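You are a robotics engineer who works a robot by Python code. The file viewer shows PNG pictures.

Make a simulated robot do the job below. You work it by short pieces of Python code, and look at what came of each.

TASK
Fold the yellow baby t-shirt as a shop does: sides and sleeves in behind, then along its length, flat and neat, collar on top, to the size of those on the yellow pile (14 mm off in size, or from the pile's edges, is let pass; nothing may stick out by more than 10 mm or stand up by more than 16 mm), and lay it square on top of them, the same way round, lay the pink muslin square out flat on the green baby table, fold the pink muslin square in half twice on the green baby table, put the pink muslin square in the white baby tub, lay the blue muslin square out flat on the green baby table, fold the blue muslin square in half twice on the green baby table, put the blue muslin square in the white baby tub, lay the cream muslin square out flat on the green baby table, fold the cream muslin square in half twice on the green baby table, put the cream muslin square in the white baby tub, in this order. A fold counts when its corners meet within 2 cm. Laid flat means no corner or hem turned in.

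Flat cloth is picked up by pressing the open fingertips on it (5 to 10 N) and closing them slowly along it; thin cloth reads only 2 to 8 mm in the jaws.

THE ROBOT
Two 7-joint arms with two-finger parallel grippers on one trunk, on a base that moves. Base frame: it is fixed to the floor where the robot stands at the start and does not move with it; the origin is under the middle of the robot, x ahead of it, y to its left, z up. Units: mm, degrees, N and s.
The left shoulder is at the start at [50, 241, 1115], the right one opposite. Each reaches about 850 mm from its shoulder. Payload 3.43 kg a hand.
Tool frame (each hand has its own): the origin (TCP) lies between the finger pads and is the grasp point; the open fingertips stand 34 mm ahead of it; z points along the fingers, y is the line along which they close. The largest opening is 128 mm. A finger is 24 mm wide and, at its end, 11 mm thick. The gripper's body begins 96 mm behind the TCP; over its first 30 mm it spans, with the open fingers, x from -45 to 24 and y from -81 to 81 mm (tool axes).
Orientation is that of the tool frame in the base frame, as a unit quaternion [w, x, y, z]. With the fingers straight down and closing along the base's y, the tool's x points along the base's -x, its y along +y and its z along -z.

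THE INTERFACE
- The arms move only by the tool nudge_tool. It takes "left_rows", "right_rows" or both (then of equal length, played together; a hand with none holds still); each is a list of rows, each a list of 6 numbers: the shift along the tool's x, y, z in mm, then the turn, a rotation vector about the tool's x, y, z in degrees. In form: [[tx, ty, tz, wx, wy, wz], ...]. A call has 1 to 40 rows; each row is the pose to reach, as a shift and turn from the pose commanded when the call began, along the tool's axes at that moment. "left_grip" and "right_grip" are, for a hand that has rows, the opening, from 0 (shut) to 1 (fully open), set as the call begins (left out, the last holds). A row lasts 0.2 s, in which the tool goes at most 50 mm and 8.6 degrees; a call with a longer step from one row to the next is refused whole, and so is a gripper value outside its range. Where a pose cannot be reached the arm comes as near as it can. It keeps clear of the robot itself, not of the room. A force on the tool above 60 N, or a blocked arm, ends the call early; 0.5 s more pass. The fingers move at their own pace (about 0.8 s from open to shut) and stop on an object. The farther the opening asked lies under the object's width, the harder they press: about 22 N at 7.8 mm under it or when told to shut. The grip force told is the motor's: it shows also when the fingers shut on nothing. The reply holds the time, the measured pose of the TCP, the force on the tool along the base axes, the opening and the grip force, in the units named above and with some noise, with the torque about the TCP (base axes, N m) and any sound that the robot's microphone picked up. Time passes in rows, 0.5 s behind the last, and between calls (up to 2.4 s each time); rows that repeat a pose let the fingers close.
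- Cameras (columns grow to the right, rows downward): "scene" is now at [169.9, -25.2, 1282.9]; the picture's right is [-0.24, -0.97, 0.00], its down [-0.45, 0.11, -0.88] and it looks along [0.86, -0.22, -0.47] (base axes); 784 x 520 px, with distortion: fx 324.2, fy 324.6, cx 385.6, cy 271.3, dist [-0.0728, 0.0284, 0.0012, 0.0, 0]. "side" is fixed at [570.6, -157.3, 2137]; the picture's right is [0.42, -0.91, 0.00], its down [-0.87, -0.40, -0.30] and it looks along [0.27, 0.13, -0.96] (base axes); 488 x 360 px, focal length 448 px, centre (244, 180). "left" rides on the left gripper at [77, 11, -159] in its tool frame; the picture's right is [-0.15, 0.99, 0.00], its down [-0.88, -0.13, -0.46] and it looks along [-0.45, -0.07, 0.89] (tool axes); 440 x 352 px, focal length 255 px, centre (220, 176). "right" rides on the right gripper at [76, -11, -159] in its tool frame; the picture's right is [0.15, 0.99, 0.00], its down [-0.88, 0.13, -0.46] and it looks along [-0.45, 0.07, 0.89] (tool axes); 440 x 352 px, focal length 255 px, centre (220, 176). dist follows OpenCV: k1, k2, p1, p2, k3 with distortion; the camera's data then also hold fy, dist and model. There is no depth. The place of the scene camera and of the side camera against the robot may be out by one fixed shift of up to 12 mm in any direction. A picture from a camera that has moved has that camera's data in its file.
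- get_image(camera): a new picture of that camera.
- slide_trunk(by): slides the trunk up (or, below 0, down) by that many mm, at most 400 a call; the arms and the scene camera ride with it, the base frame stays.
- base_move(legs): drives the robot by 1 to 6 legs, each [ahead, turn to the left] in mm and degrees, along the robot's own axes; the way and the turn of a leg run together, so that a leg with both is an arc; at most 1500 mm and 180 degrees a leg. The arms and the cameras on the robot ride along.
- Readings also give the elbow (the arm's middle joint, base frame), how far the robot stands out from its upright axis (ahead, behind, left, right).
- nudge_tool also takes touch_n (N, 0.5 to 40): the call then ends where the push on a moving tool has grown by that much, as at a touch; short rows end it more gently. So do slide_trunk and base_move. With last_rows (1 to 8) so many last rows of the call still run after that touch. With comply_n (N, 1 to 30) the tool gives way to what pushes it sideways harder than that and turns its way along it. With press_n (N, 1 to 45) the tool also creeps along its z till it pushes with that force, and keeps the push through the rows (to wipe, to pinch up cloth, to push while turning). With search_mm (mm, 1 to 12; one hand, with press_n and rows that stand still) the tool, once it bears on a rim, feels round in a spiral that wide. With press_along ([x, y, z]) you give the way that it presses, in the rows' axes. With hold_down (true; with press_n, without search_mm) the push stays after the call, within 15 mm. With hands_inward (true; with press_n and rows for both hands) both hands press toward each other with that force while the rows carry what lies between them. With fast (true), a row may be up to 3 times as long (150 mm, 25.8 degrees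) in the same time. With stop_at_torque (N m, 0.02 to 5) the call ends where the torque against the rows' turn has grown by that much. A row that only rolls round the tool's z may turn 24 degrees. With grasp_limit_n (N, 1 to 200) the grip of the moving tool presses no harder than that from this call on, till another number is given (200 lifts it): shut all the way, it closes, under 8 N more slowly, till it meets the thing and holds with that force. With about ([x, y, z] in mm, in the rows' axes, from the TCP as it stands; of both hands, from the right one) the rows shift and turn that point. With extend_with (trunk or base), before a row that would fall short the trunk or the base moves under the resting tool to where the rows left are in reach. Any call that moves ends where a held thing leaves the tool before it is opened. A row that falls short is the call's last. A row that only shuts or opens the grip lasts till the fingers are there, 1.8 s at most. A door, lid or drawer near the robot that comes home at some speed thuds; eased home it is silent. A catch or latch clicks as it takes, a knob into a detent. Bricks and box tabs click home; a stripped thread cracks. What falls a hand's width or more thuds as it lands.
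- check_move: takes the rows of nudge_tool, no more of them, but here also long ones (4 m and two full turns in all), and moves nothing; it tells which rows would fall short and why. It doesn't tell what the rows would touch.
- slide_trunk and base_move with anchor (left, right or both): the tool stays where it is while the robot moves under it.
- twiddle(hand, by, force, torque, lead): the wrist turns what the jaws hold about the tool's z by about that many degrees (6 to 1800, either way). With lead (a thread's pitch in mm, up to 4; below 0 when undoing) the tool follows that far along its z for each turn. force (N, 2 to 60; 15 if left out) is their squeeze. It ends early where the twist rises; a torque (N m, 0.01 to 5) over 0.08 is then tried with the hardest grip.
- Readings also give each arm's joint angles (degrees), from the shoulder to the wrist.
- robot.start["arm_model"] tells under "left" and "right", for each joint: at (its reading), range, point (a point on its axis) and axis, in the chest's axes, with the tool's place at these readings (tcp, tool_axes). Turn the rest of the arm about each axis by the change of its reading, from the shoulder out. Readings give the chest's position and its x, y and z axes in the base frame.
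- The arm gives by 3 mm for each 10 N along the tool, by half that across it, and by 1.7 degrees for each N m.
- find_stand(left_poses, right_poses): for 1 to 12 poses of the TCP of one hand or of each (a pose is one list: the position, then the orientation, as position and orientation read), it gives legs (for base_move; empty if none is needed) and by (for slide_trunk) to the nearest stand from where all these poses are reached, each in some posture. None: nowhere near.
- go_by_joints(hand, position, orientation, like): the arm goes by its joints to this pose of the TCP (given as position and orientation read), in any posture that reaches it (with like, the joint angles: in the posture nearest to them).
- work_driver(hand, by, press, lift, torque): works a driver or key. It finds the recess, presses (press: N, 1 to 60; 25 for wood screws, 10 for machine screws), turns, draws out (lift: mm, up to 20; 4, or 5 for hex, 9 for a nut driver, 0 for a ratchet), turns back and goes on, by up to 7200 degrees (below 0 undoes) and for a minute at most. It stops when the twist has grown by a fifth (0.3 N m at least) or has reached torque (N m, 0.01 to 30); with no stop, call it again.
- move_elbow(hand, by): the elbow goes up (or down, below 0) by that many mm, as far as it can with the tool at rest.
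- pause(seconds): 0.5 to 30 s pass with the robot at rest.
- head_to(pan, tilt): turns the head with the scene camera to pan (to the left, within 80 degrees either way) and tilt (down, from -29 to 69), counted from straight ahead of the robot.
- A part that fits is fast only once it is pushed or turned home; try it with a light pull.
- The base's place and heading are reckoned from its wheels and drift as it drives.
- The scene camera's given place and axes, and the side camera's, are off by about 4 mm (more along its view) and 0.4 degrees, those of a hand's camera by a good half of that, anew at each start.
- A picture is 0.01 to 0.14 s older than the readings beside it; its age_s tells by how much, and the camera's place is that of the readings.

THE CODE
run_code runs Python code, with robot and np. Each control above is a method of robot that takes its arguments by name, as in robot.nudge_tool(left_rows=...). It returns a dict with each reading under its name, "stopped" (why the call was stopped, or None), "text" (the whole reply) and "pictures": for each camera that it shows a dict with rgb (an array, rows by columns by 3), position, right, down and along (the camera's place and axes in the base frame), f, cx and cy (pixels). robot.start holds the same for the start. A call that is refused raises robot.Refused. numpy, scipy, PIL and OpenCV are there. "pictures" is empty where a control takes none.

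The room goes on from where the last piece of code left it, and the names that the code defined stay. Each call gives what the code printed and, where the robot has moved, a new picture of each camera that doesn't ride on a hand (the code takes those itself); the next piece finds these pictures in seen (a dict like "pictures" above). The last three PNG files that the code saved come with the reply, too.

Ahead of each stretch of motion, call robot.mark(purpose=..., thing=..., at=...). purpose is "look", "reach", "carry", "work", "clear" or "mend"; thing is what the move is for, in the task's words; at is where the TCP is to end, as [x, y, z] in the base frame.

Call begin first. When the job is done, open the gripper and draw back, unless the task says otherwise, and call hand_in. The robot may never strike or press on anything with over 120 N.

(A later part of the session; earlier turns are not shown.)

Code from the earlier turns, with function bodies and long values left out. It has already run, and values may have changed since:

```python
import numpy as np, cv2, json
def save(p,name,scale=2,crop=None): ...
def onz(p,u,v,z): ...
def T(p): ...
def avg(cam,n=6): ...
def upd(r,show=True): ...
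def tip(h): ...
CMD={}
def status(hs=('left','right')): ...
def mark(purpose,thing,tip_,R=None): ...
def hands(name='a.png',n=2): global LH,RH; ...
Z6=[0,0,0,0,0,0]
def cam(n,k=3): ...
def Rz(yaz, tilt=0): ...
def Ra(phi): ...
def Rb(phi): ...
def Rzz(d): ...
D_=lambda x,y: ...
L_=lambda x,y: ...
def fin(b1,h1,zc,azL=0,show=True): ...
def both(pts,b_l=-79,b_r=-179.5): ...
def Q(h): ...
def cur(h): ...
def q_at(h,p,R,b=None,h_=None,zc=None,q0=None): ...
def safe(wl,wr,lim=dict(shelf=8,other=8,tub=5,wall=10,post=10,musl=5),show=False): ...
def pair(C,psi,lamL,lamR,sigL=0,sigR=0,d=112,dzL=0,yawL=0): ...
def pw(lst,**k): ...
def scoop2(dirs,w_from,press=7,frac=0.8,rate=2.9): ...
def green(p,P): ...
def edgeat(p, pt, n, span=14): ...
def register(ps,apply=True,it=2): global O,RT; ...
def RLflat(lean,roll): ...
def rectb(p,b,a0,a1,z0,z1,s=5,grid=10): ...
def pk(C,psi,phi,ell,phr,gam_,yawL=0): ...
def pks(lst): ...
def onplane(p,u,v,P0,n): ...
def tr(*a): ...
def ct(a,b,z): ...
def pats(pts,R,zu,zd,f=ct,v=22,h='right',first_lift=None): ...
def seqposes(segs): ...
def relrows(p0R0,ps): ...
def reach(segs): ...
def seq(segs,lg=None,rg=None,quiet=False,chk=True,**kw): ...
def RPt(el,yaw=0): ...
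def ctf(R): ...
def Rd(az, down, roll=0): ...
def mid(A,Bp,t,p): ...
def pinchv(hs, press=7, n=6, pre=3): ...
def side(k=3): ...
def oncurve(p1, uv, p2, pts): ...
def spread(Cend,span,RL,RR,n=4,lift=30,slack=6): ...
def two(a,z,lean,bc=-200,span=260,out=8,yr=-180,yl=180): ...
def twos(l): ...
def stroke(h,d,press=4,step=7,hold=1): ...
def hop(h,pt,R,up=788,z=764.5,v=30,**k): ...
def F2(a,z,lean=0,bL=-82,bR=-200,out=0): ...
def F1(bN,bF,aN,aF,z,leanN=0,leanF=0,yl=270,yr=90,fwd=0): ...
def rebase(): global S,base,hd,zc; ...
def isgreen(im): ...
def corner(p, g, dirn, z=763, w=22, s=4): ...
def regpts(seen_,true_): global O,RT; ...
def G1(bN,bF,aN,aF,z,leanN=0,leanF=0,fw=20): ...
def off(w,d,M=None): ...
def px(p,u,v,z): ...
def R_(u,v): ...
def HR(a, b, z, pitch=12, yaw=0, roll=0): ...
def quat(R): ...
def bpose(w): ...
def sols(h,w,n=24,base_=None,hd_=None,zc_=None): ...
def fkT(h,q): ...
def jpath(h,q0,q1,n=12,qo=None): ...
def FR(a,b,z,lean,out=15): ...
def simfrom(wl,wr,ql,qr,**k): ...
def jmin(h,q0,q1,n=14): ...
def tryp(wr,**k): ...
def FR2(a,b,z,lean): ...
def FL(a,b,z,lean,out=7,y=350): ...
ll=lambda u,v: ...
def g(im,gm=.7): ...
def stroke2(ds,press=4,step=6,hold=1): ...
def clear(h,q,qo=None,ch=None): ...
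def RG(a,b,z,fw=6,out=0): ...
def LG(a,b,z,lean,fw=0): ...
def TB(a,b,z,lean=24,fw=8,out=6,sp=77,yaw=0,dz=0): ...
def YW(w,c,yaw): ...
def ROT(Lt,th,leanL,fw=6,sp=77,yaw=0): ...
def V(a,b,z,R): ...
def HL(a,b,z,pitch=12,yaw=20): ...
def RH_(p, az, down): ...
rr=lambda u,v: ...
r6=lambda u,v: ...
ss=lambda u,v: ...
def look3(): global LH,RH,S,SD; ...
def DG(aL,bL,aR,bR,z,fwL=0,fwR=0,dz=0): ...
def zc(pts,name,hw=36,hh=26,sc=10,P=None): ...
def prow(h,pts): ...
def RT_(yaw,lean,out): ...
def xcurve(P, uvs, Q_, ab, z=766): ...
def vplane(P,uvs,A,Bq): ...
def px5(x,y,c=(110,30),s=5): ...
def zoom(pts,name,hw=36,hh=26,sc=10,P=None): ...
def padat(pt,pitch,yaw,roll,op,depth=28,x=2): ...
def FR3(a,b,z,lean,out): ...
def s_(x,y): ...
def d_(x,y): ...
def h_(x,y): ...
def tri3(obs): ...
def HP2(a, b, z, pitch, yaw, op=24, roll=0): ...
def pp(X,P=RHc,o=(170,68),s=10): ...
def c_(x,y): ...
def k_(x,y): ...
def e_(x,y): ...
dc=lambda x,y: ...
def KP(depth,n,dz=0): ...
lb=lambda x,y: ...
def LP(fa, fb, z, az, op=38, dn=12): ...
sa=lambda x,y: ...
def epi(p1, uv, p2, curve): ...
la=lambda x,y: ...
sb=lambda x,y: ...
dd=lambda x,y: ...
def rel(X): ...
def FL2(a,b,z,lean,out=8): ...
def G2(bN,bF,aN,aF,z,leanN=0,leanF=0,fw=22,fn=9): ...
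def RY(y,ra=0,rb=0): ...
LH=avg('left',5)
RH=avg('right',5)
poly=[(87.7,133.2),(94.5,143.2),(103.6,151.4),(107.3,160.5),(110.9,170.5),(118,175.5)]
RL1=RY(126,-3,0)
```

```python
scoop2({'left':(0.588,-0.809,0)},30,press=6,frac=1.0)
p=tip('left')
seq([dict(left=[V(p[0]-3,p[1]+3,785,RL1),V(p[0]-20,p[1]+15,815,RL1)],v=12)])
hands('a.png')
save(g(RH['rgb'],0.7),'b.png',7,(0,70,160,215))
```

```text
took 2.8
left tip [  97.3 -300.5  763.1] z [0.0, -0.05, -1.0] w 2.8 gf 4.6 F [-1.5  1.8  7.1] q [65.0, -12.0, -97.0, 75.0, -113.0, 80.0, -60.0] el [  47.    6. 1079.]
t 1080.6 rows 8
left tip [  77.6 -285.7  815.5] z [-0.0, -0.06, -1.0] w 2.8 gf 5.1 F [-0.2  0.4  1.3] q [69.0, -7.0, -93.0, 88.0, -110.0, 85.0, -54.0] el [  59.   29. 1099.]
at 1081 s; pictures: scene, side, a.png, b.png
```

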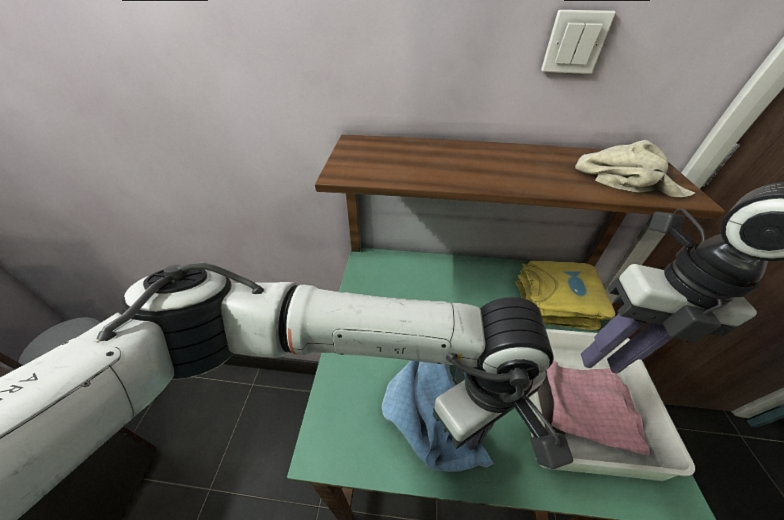

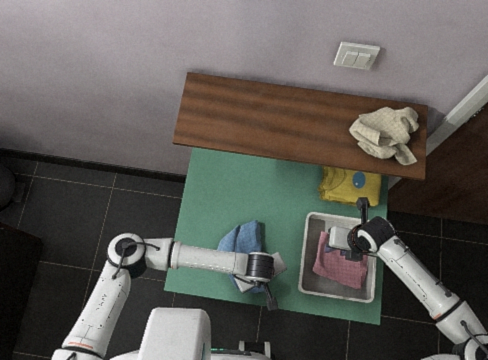

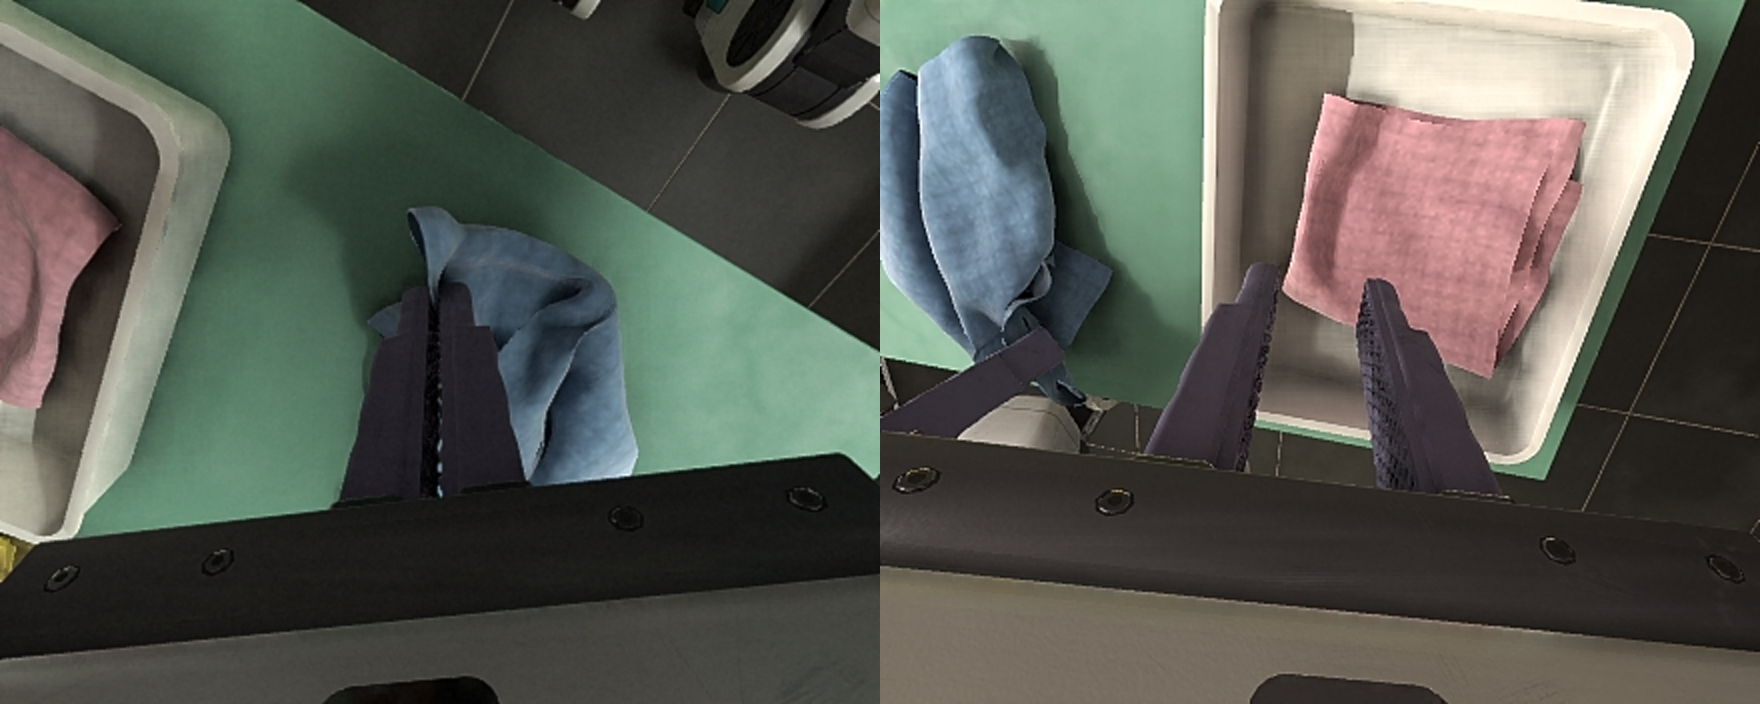

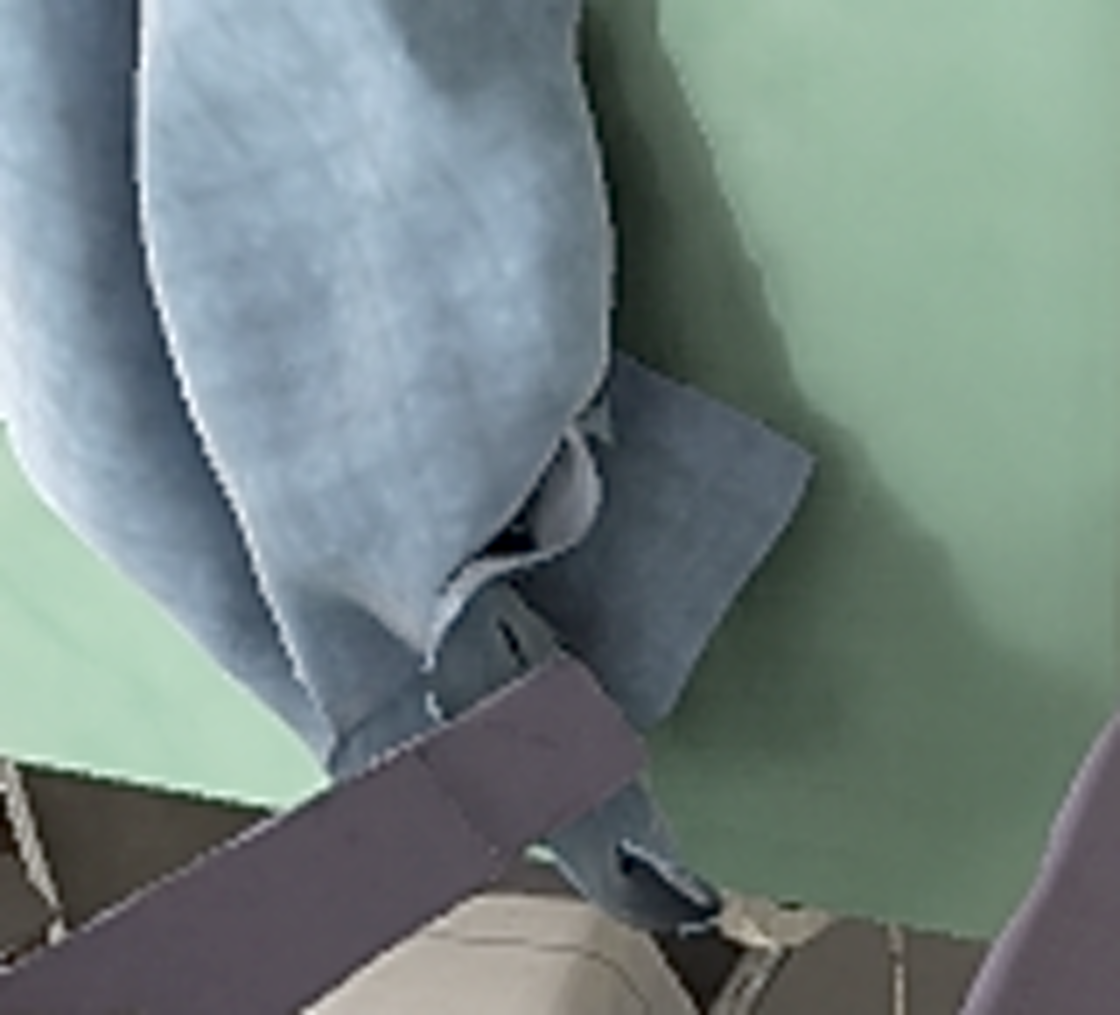

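```python
RH=avg('right',6); LH=avg('left',3); SD=side(4)
save(g(RH['rgb'],0.6),'a.png',14,(52,115,125,185))
save(g(LH['rgb'],0.55),'b.png',6,(160,90,320,240))
for uv in ((86.5,132.5),(116,135.5),(85.5,140),(73,153.5)): print([T(onz(RH,*uv,z)).round(0).tolist() for z in (766,780,800)])
```

```text
[[118.0, -260.0, 766.0], [124.0, -270.0, 780.0], [132.0, -284.0, 800.0]]
[[121.0, -305.0, 766.0], [127.0, -313.0, 780.0], [135.0, -324.0, 800.0]]
[[106.0, -257.0, 766.0], [113.0, -267.0, 780.0], [122.0, -281.0, 800.0]]
[[81.0, -233.0, 766.0], [88.0, -244.0, 780.0], [99.0, -260.0, 800.0]]
at 1081 s; pictures: a.png, b.png
```

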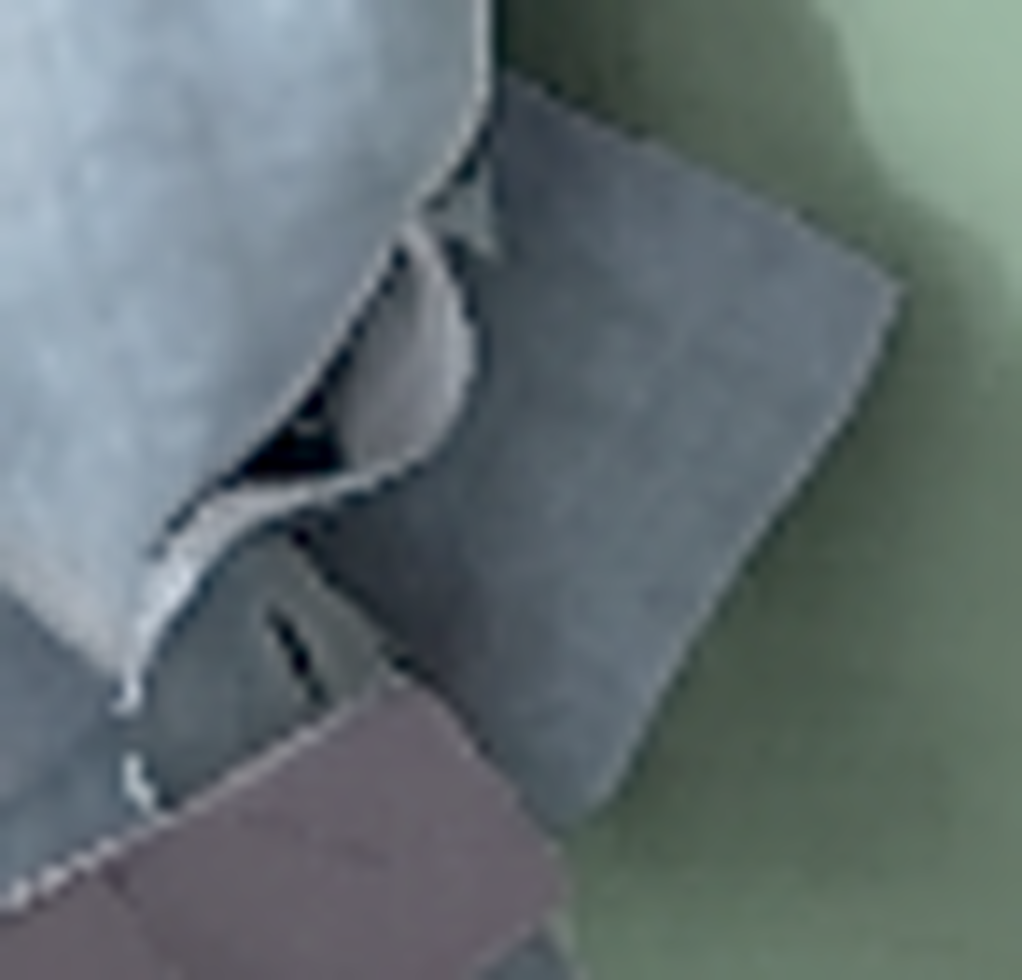

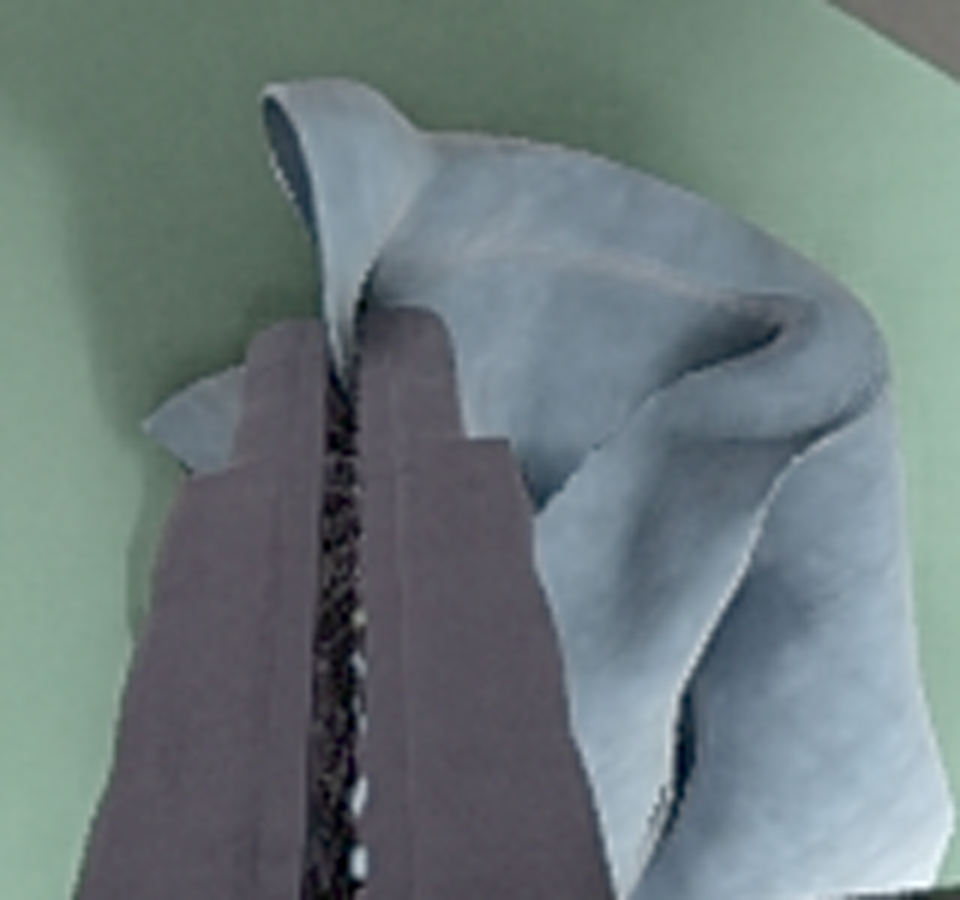

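```python
wl=[V(58,-295,822,RL1),V(35,-305,826,RL1)]
safe(wl,None); print(reach([dict(left=wl,v=10)]))
seq([dict(left=wl,v=10)],lg=0)
RH=avg('right',4); LH=avg('left',3); S=cam('scene',2)
save(g(RH['rgb'],0.6),'a.png',6,(0,70,160,230))
save(g(LH['rgb'],0.55),'b.png',5,(150,80,330,250))
```

```text
{'shelf': 73.0, 'musl': 107.0, 'tub': 66.0, 'table': 52.0, 'wall': 277.0, 'post': 414.0, 'pile': 165.0, 'other': 99.0}
(7, 'every row is in reach')
t 1082.2 rows 7
left tip [  35.5 -304.8  826.6] z [-0.0, -0.06, -1.0] w 2.8 gf 4.3 F [ 0.8 -0.8  1.1] q [69.0, -11.0, -94.0, 92.0, -111.0, 88.0, -47.0] el [  56.   10. 1100.]
at 1082 s; pictures: scene, side, a.png, b.png
```

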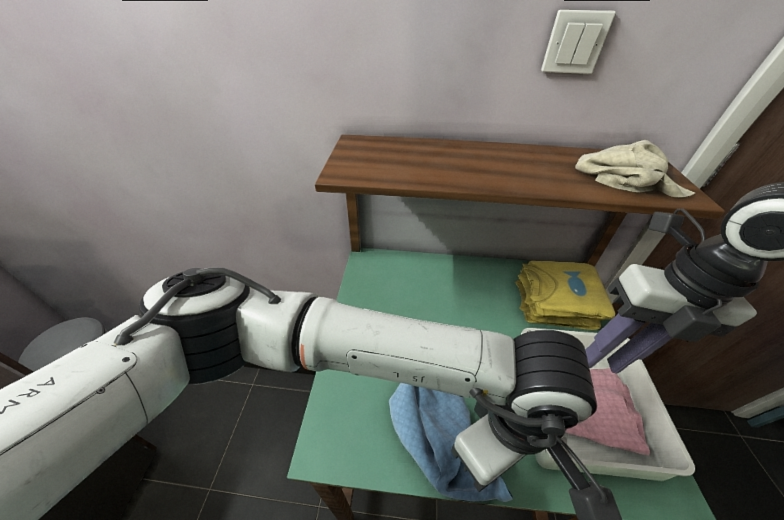

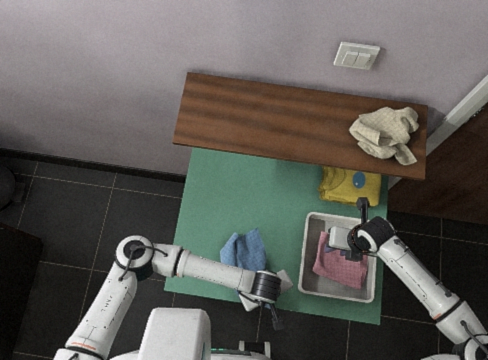

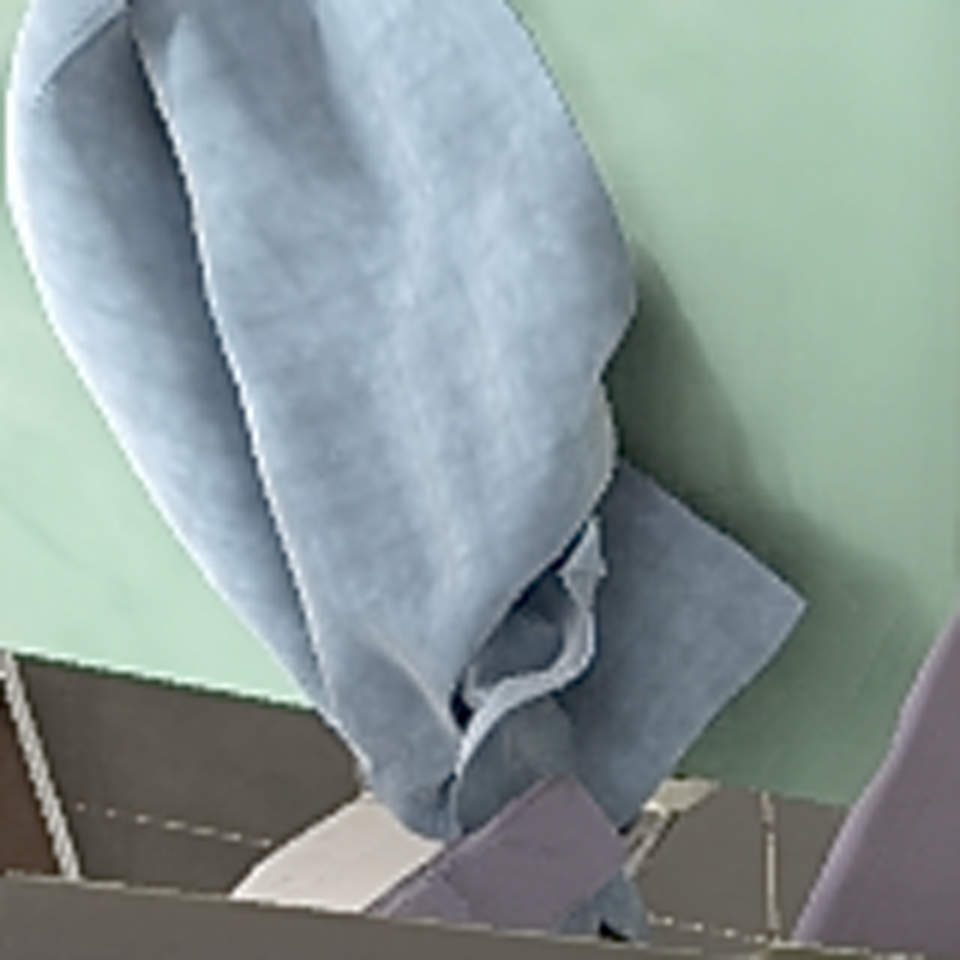

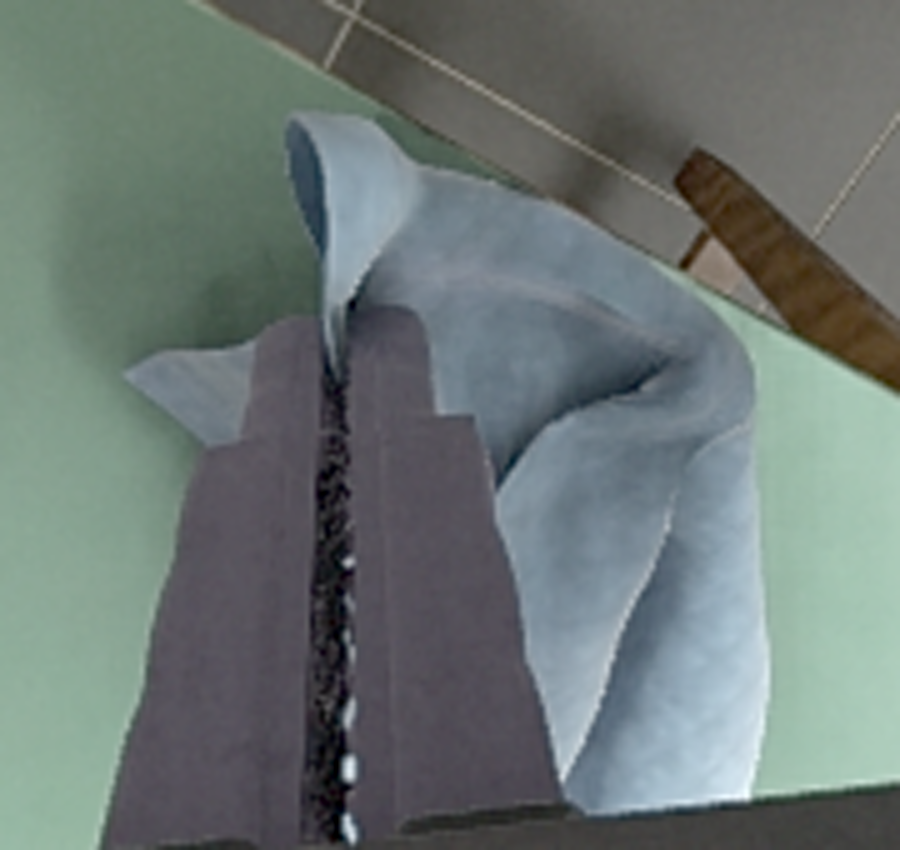

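```python
wl=[V(55,-290,880,RL1),V(105,-250,970,RY(135,-6,-5)),V(140,-215,1060,RY(145,-10,-10))]
safe(wl,None,show=True); print(reach([dict(left=wl,v=22)]))
mark('mend','blue muslin square',wl[-1][0],wl[-1][1])
seq([dict(left=wl,v=22)])
hands('a.png'); S=cam('scene',3); SD=side(3)
save(g(S['rgb'],0.8),'b.png',3.5,(330,200,610,480))
```

```text
0 0.0 e 0.0 0.0 [  78  -12 -101   92 -103   79  -44] [  77   75  -82  113   91  -81 -134] [73, 107, 66, 63, 277, 421, 165, 106]
0 1.0 e 0.0 0.0 [ 89  -9 -99  94 -92  78 -46] [  75   75  -80  113   90  -82 -134] [73, 107, 85, 117, 277, 427, 165, 103]
1 1.0 e 0.0 0.0 [102   0 -97  91 -72  78 -53] [  75   75  -80  113   90  -82 -134] [73, 107, 85, 135, 277, 406, 165, 129]
2 1.0 e 0.0 0.0 [111   6 -97  81 -55  84 -57] [  75   75  -80  113   90  -82 -134] [73, 107, 85, 135, 277, 362, 165, 187]
{'shelf': 73.0, 'musl': 107.0, 'tub': 66.0, 'table': 63.0, 'wall': 277.0, 'post': 362.0, 'pile': 165.0, 'other': 100.0}
(15, 'every row is in reach')
t 1085.7 rows 15
left tip [ 140.8 -214.9 1059.9] z [-0.17, -0.17, -0.97] w 2.8 gf 5.5 F [-1.6  0.2  1.2] q [95.0, 5.0, -75.0, 81.0, -75.0, 100.0, -50.0] el [  75.   98. 1238.]
at 1087 s; pictures: scene, side, a.png, b.png
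```

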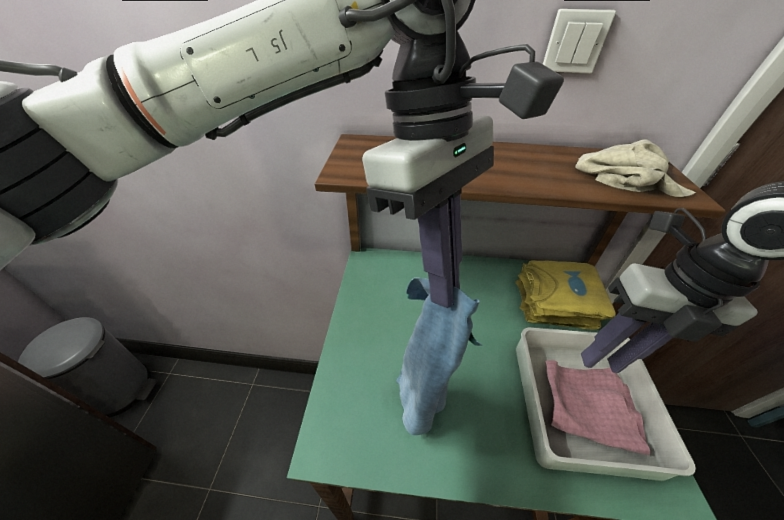

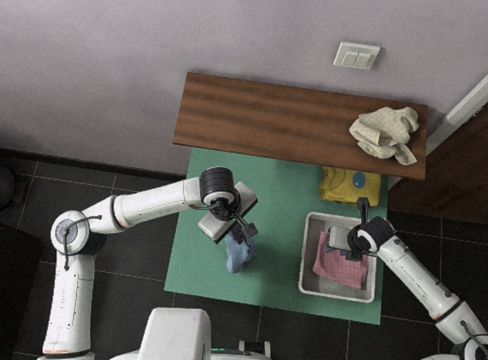

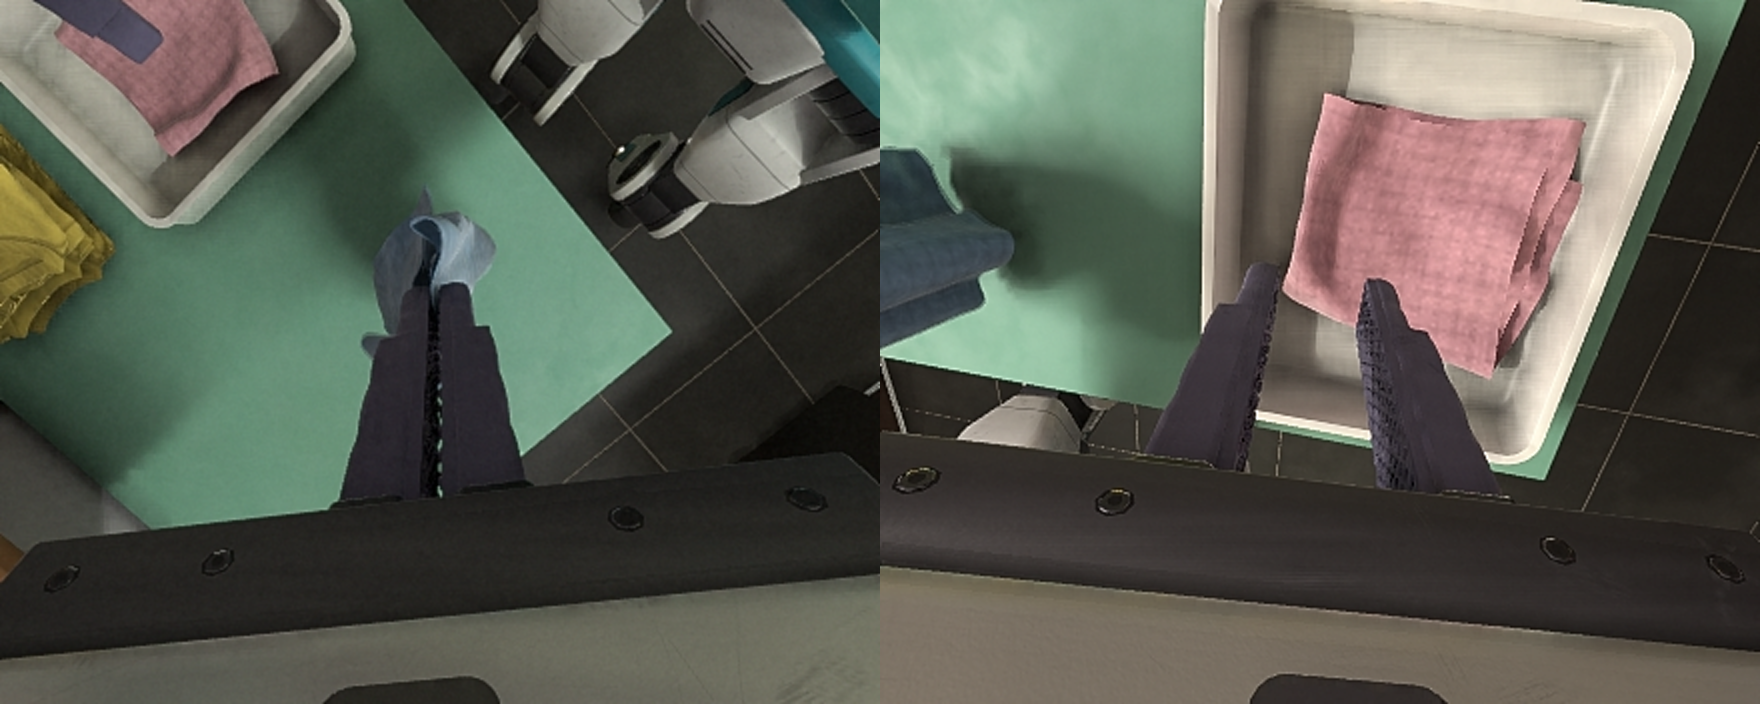

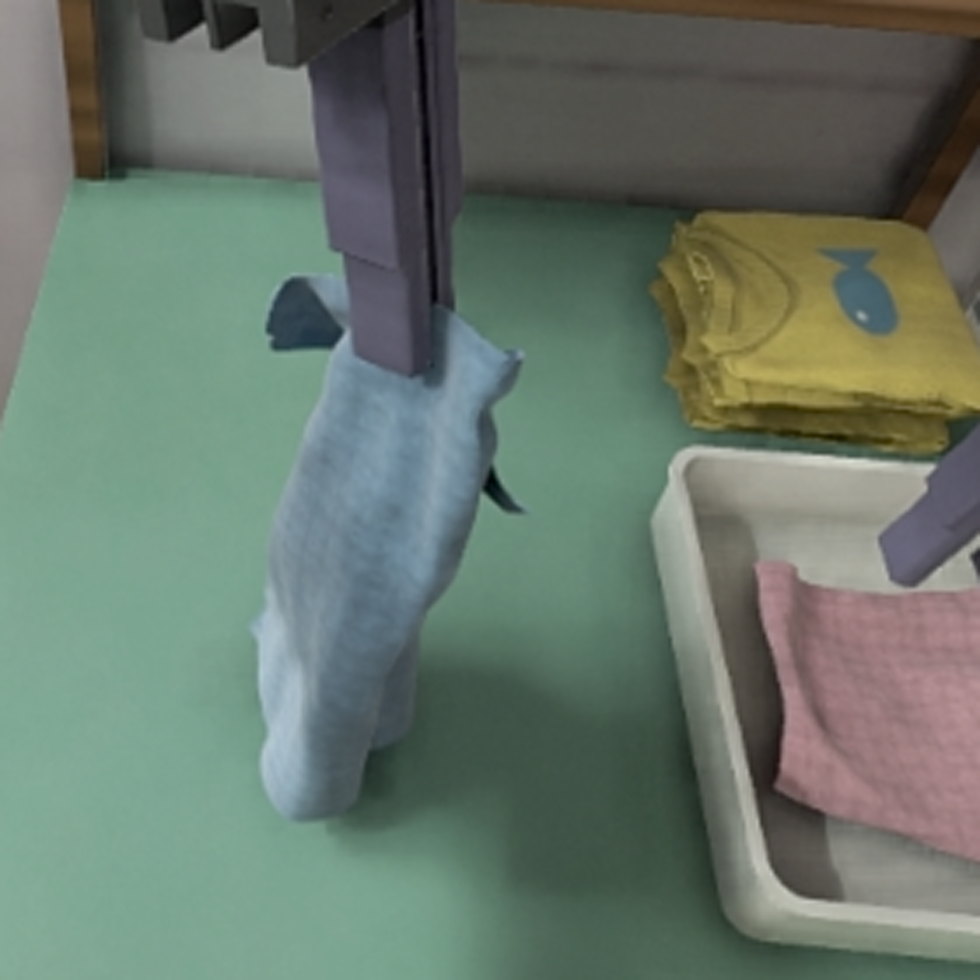

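```python
S=cam('scene',8); LH=avg('left',5); SD=side(6)
save(g(S['rgb'],0.7),'a.png',10,(395,265,495,360))
save(g(LH['rgb'],0.55),'b.png',9,(165,85,265,195))
save(g(SD['rgb'],0.7),'c.png',12,(205,205,280,285))
print(tri3([(S,(480,346.3)),(LH,(213.3,93))]))
```

```text
(array([ 111.8, -256.7, 1018. ]), [1.7, 1.7])
at 1089 s; pictures: a.png, b.png, c.png
```

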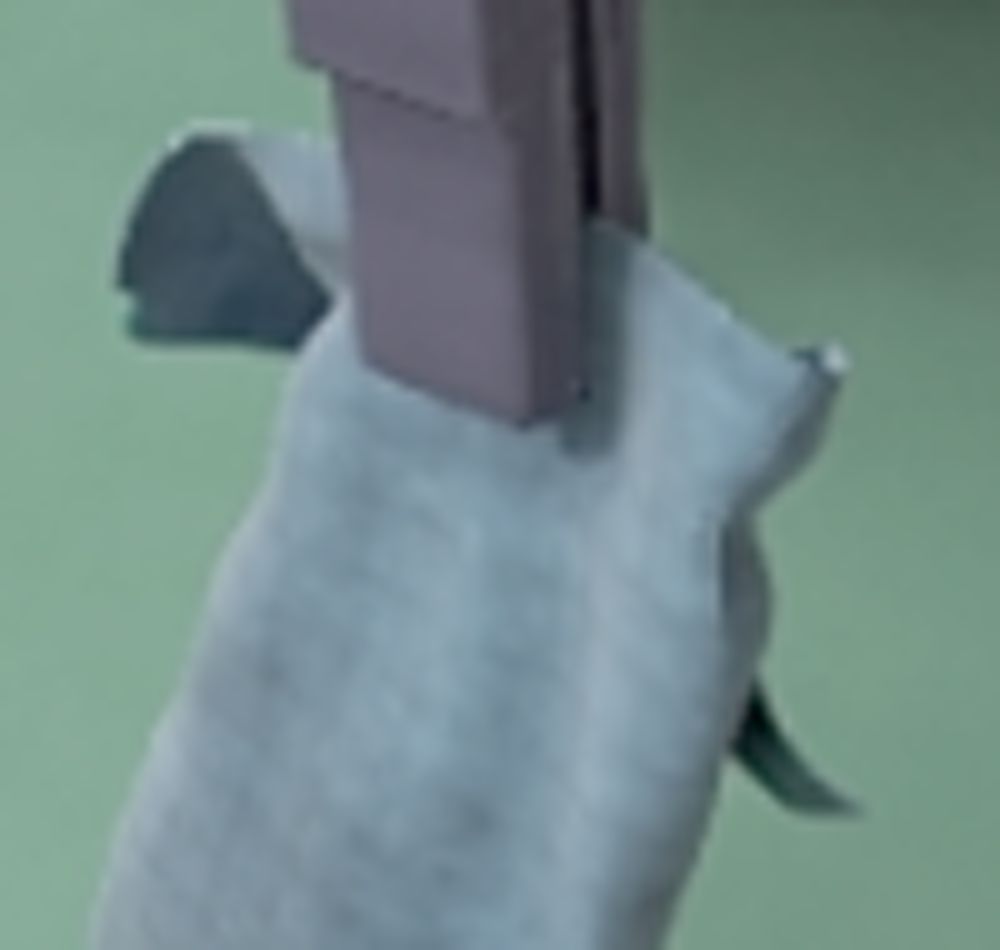

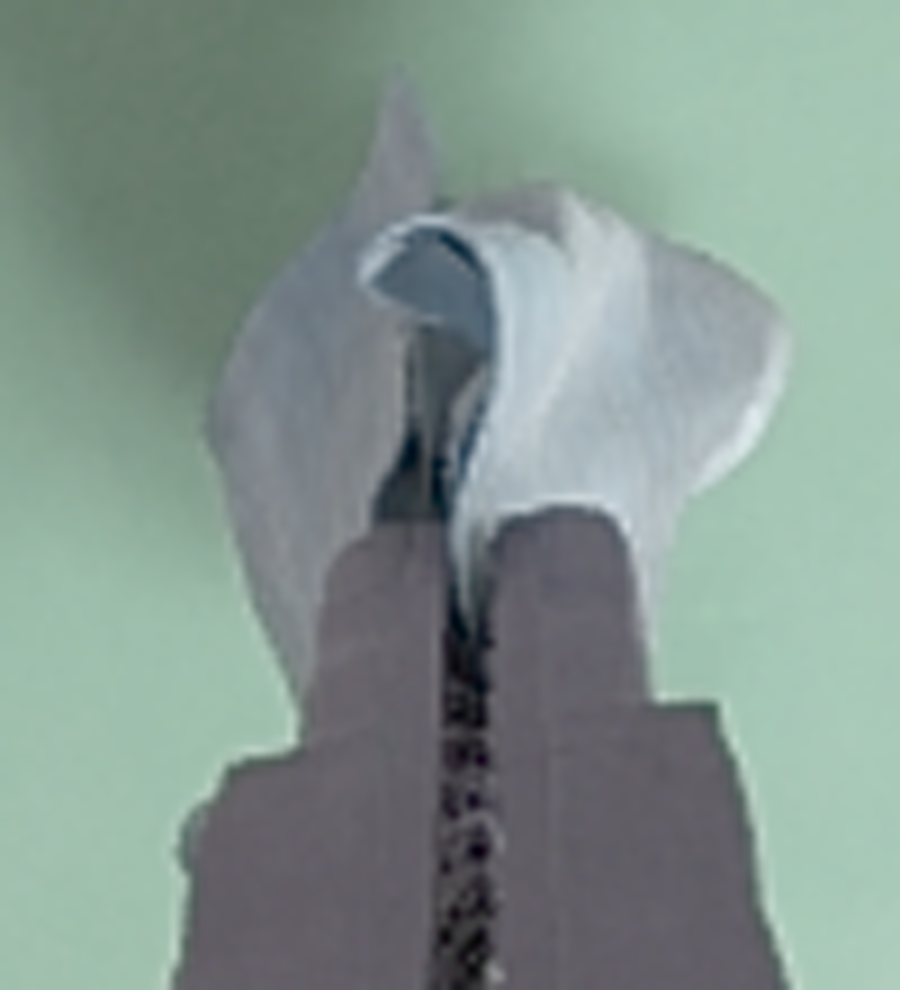

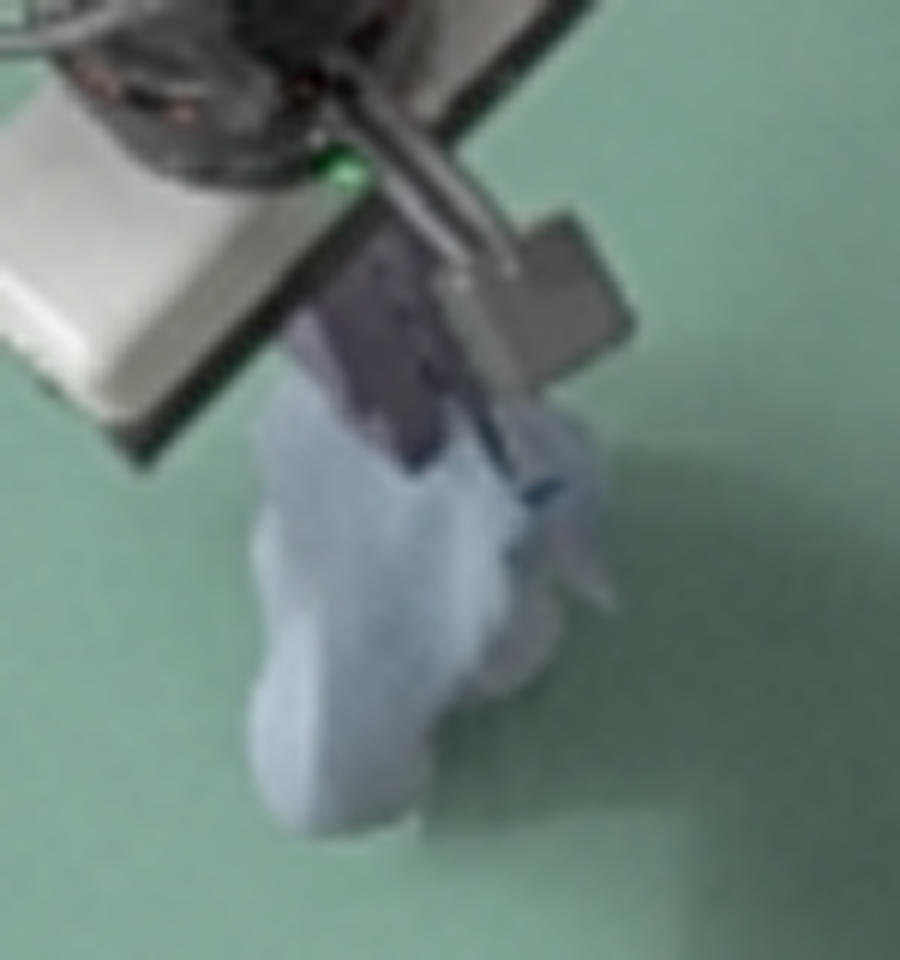

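```python
Lp=lambda x,y:(165+x/9,85+y/9); Sp=lambda x,y:(395+x/10,265+y/10); Dp=lambda x,y:(205+x/12,205+y/12)
print('tip',tri3([(S,Sp(862,812)),(LH,Lp(400,65)),(SD,Dp(615,612))]),tri3([(S,Sp(862,812)),(LH,Lp(400,65))]))
eL=[Lp(*p) for p in ((400,65),(375,150),(340,225),(270,290),(225,360),(205,420),(235,530),(300,700))]
eR=[Lp(*p) for p in ((400,65),(420,130),(440,195),(440,260),(410,330),(410,420),(375,510))]
for nm,pts in (('upper',((810,780),(775,725),(755,680),(772,600),(760,530))),('lower',((800,812),(765,780),(735,745)))):
    for p in pts:
        o=[]
        for e in (eL,eR):
            try: o.append(epi(S,Sp(*p),LH,e))
            except Exception as ex: o.append(None)
        print(nm,p,o)
print(T(np.array(S['position'])).round(0),T(np.array(LH['position'])).round(0),T(np.array(SD['position'])).round(0))
```

```text
tip (array([ 113.4, -260.7, 1014. ]), [0.7, 2.5, 2.6]) (array([ 113.9, -259.4, 1014.9]), [1.2, 1.2])
upper (810, 780) [(array([ 119.2, -255.6, 1012.2]), 0.0), (array([ 116.1, -254.4, 1017. ]), 0.0)]
upper (775, 725) [(array([ 126.8, -252.2, 1011.8]), 0.0), (array([ 118.6, -249.2, 1023.8]), 0.0)]
upper (755, 680) [(array([ 135.8, -251.3, 1007.9]), 0.0), (array([ 120.1, -245.8, 1030.1]), 0.0)]
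upper (772, 600) [(array([ 136.6, -250.4, 1023.3]), 0.0), (array([ 120.6, -244.9, 1044.9]), 0.0)]
upper (760, 530) [(array([ 144.7, -249.1, 1026.1]), 0.0), (array([ 123. , -242. , 1054.2]), 0.1)]
lower (800, 812) [(array([ 119.5, -255.9, 1004.9]), 0.0), (array([ 116. , -254.6, 1010.3]), 0.0)]
lower (765, 780) [(array([ 126.1, -253.1, 1001.1]), 0.1), (array([ 118.2, -250.1, 1013.1]), 0.0)]
lower (735, 745) [(array([ 138.3, -252.4,  990.1]), 0.0), (array([ 120., -246., 1017.]), 0.0)]
[ -99. -170. 1339.] [ 125. -236. 1266.] [ -43. -253. 2135.]
at 1089 s; pictures: none, as the robot has not moved
```

```python
pL,RLc=cur('left'); RL2=Rzz(45)@RLc
RL2=Rb(-6)@Ra(-14)@Rz(190,0); pL2=np.array([125,-185,1065.])
c_loc=RLc.T@(np.array([114,-259.5,1015])-pL); u_=RL2@RLc.T@np.array([0.35,0.7,0.62]); v_=RL2@RLc.T@np.array([0.7,0.35,-0.62]); cN=pL2+RL2@c_loc
print(cN.round(1),u_.round(2),v_.round(2),np.cross(u_,v_).round(2))
RR=Ra(52)@Rz(-180,0)
A0=cur('right'); E=V(*(cN-60*RR[:,2]),RR)
wr=[mid(A0,E,0.4,(165,-440,975)),mid(A0,E,0.8,(140,-370,1035)),E]
wl=[mid((pL,RLc),(pL2,RL2),t,pL+(pL2-pL)*t) for t in (0.33,0.66,1)]
safe(wl,wr,show=True); print(reach([dict(left=wl,right=wr,v=25)]))
```

```text
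[ 132.3 -235.4 1018.9] [-0.2  0.7  0.6] [ 0.2  0.7 -0.6] [-0.9  0.  -0.3]
0 0.0 e 0.0 0.0 [111   6 -97  81 -55  84 -58] [  75   75  -80  113   90  -82 -134] [73, 107, 85, 134, 277, 361, 165, 187]
0 1.0 e 0.0 0.0 [111  10 -96  86 -56  82 -42] [  79   75  -75  104  114  -88 -110] [71, 92, 148, 203, 258, 353, 209, 211]
1 1.0 e 0.0 0.0 [111  14 -95  91 -58  80 -25] [ 45  78 -36 112 125 -81 -72] [135, 160, 197, 262, 326, 353, 270, 149]
2 1.0 e 0.0 0.0 [111  17 -94  96 -59  79  -8] [ 35  68 -23 124 115 -70 -40] [157, 186, 242, 284, 341, 362, 312, 76]
{'shelf': 65.0, 'musl': 88.0, 'tub': 85.0, 'table': 134.0, 'wall': 255.0, 'post': 352.0, 'pile': 165.0, 'other': 76.0}
(17, 'every row is in reach')
at 1089 s; pictures: scene, side
```

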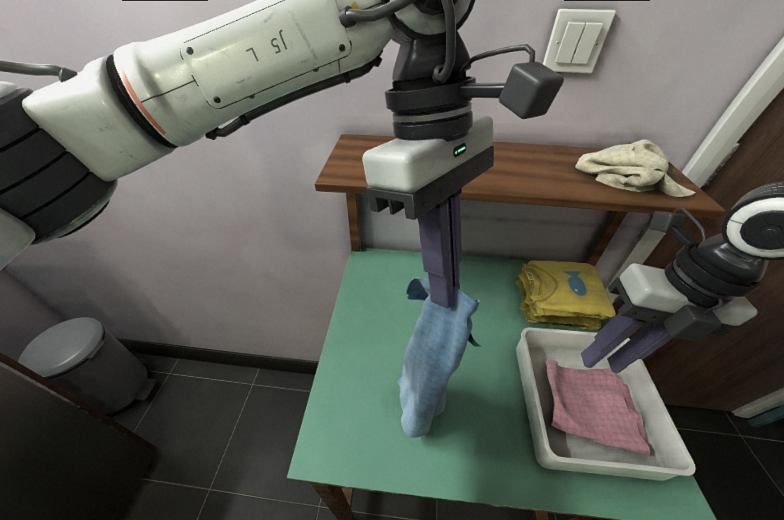

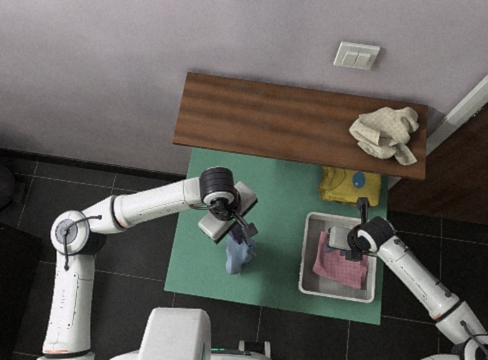

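```python
RR=Ra(56)@Rz(-180,0); E=V(*(cN-55*RR[:,2]),RR)
wr=[mid(A0,E,0.4,(165,-440,975)),mid(A0,E,0.8,(140,-365,1030)),E]
safe(wl+[wl[-1]],wr+[V(*(cN+22*RR[:,2]-8*RR[:,0]),RR)],show=True)
mark('mend','blue muslin square',cN,RR)
seq([dict(left=wl,right=wr,v=25)],rg=30)
hands('a.png'); S=cam('scene',5); SD=side(4)
save(g(S['rgb'],0.7),'b.png',7,(370,250,520,390))
```

```text
0 0.0 e 0.0 0.0 [111   6 -97  81 -55  84 -58] [  75   75  -80  113   90  -82 -134] [73, 107, 85, 134, 277, 361, 165, 187]
0 1.0 e 0.0 0.0 [111  10 -96  86 -56  82 -42] [  77   75  -74  102  115  -88 -112] [66, 87, 147, 203, 255, 353, 209, 212]
1 1.0 e 0.0 0.0 [111  14 -95  91 -58  80 -25] [ 35  76 -27 111 125 -81 -74] [131, 156, 192, 256, 325, 353, 267, 145]
2 1.0 e 0.0 0.0 [111  17 -94  96 -59  79  -8] [ 25  65 -14 124 115 -70 -44] [154, 186, 237, 278, 341, 362, 295, 75]
3 1.0 e 0.0 0.0 [111  17 -94  96 -59  79  -8] [ 35  58 -34 125 103 -61 -36] [151, 186, 205, 241, 341, 362, 267, 44]
{'shelf': 62.0, 'musl': 85.0, 'tub': 85.0, 'table': 134.0, 'wall': 253.0, 'post': 352.0, 'pile': 165.0, 'other': 44.0}
t 1092.7 rows 17
left tip [ 125.6 -185.2 1065.4] z [-0.11, -0.24, -0.96] w 2.8 gf 4.7 F [ 0.1 -0.9  1.3] q [96.0, 16.0, -76.0, 95.0, -73.0, 93.0, -3.0] el [  61.  154. 1244.]
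right tip [ 132.2 -282.1 1050. ] z [0.0, 0.83, -0.56] w 29.2 gf 0.0 F [-0.8 -2.5  0.7] q [103.0, 81.0, -105.0, 124.0, 137.0, -50.0, -61.0] el [ -83. -717. 1216.]
at 1093 s; pictures: scene, side, a.png, b.png
```

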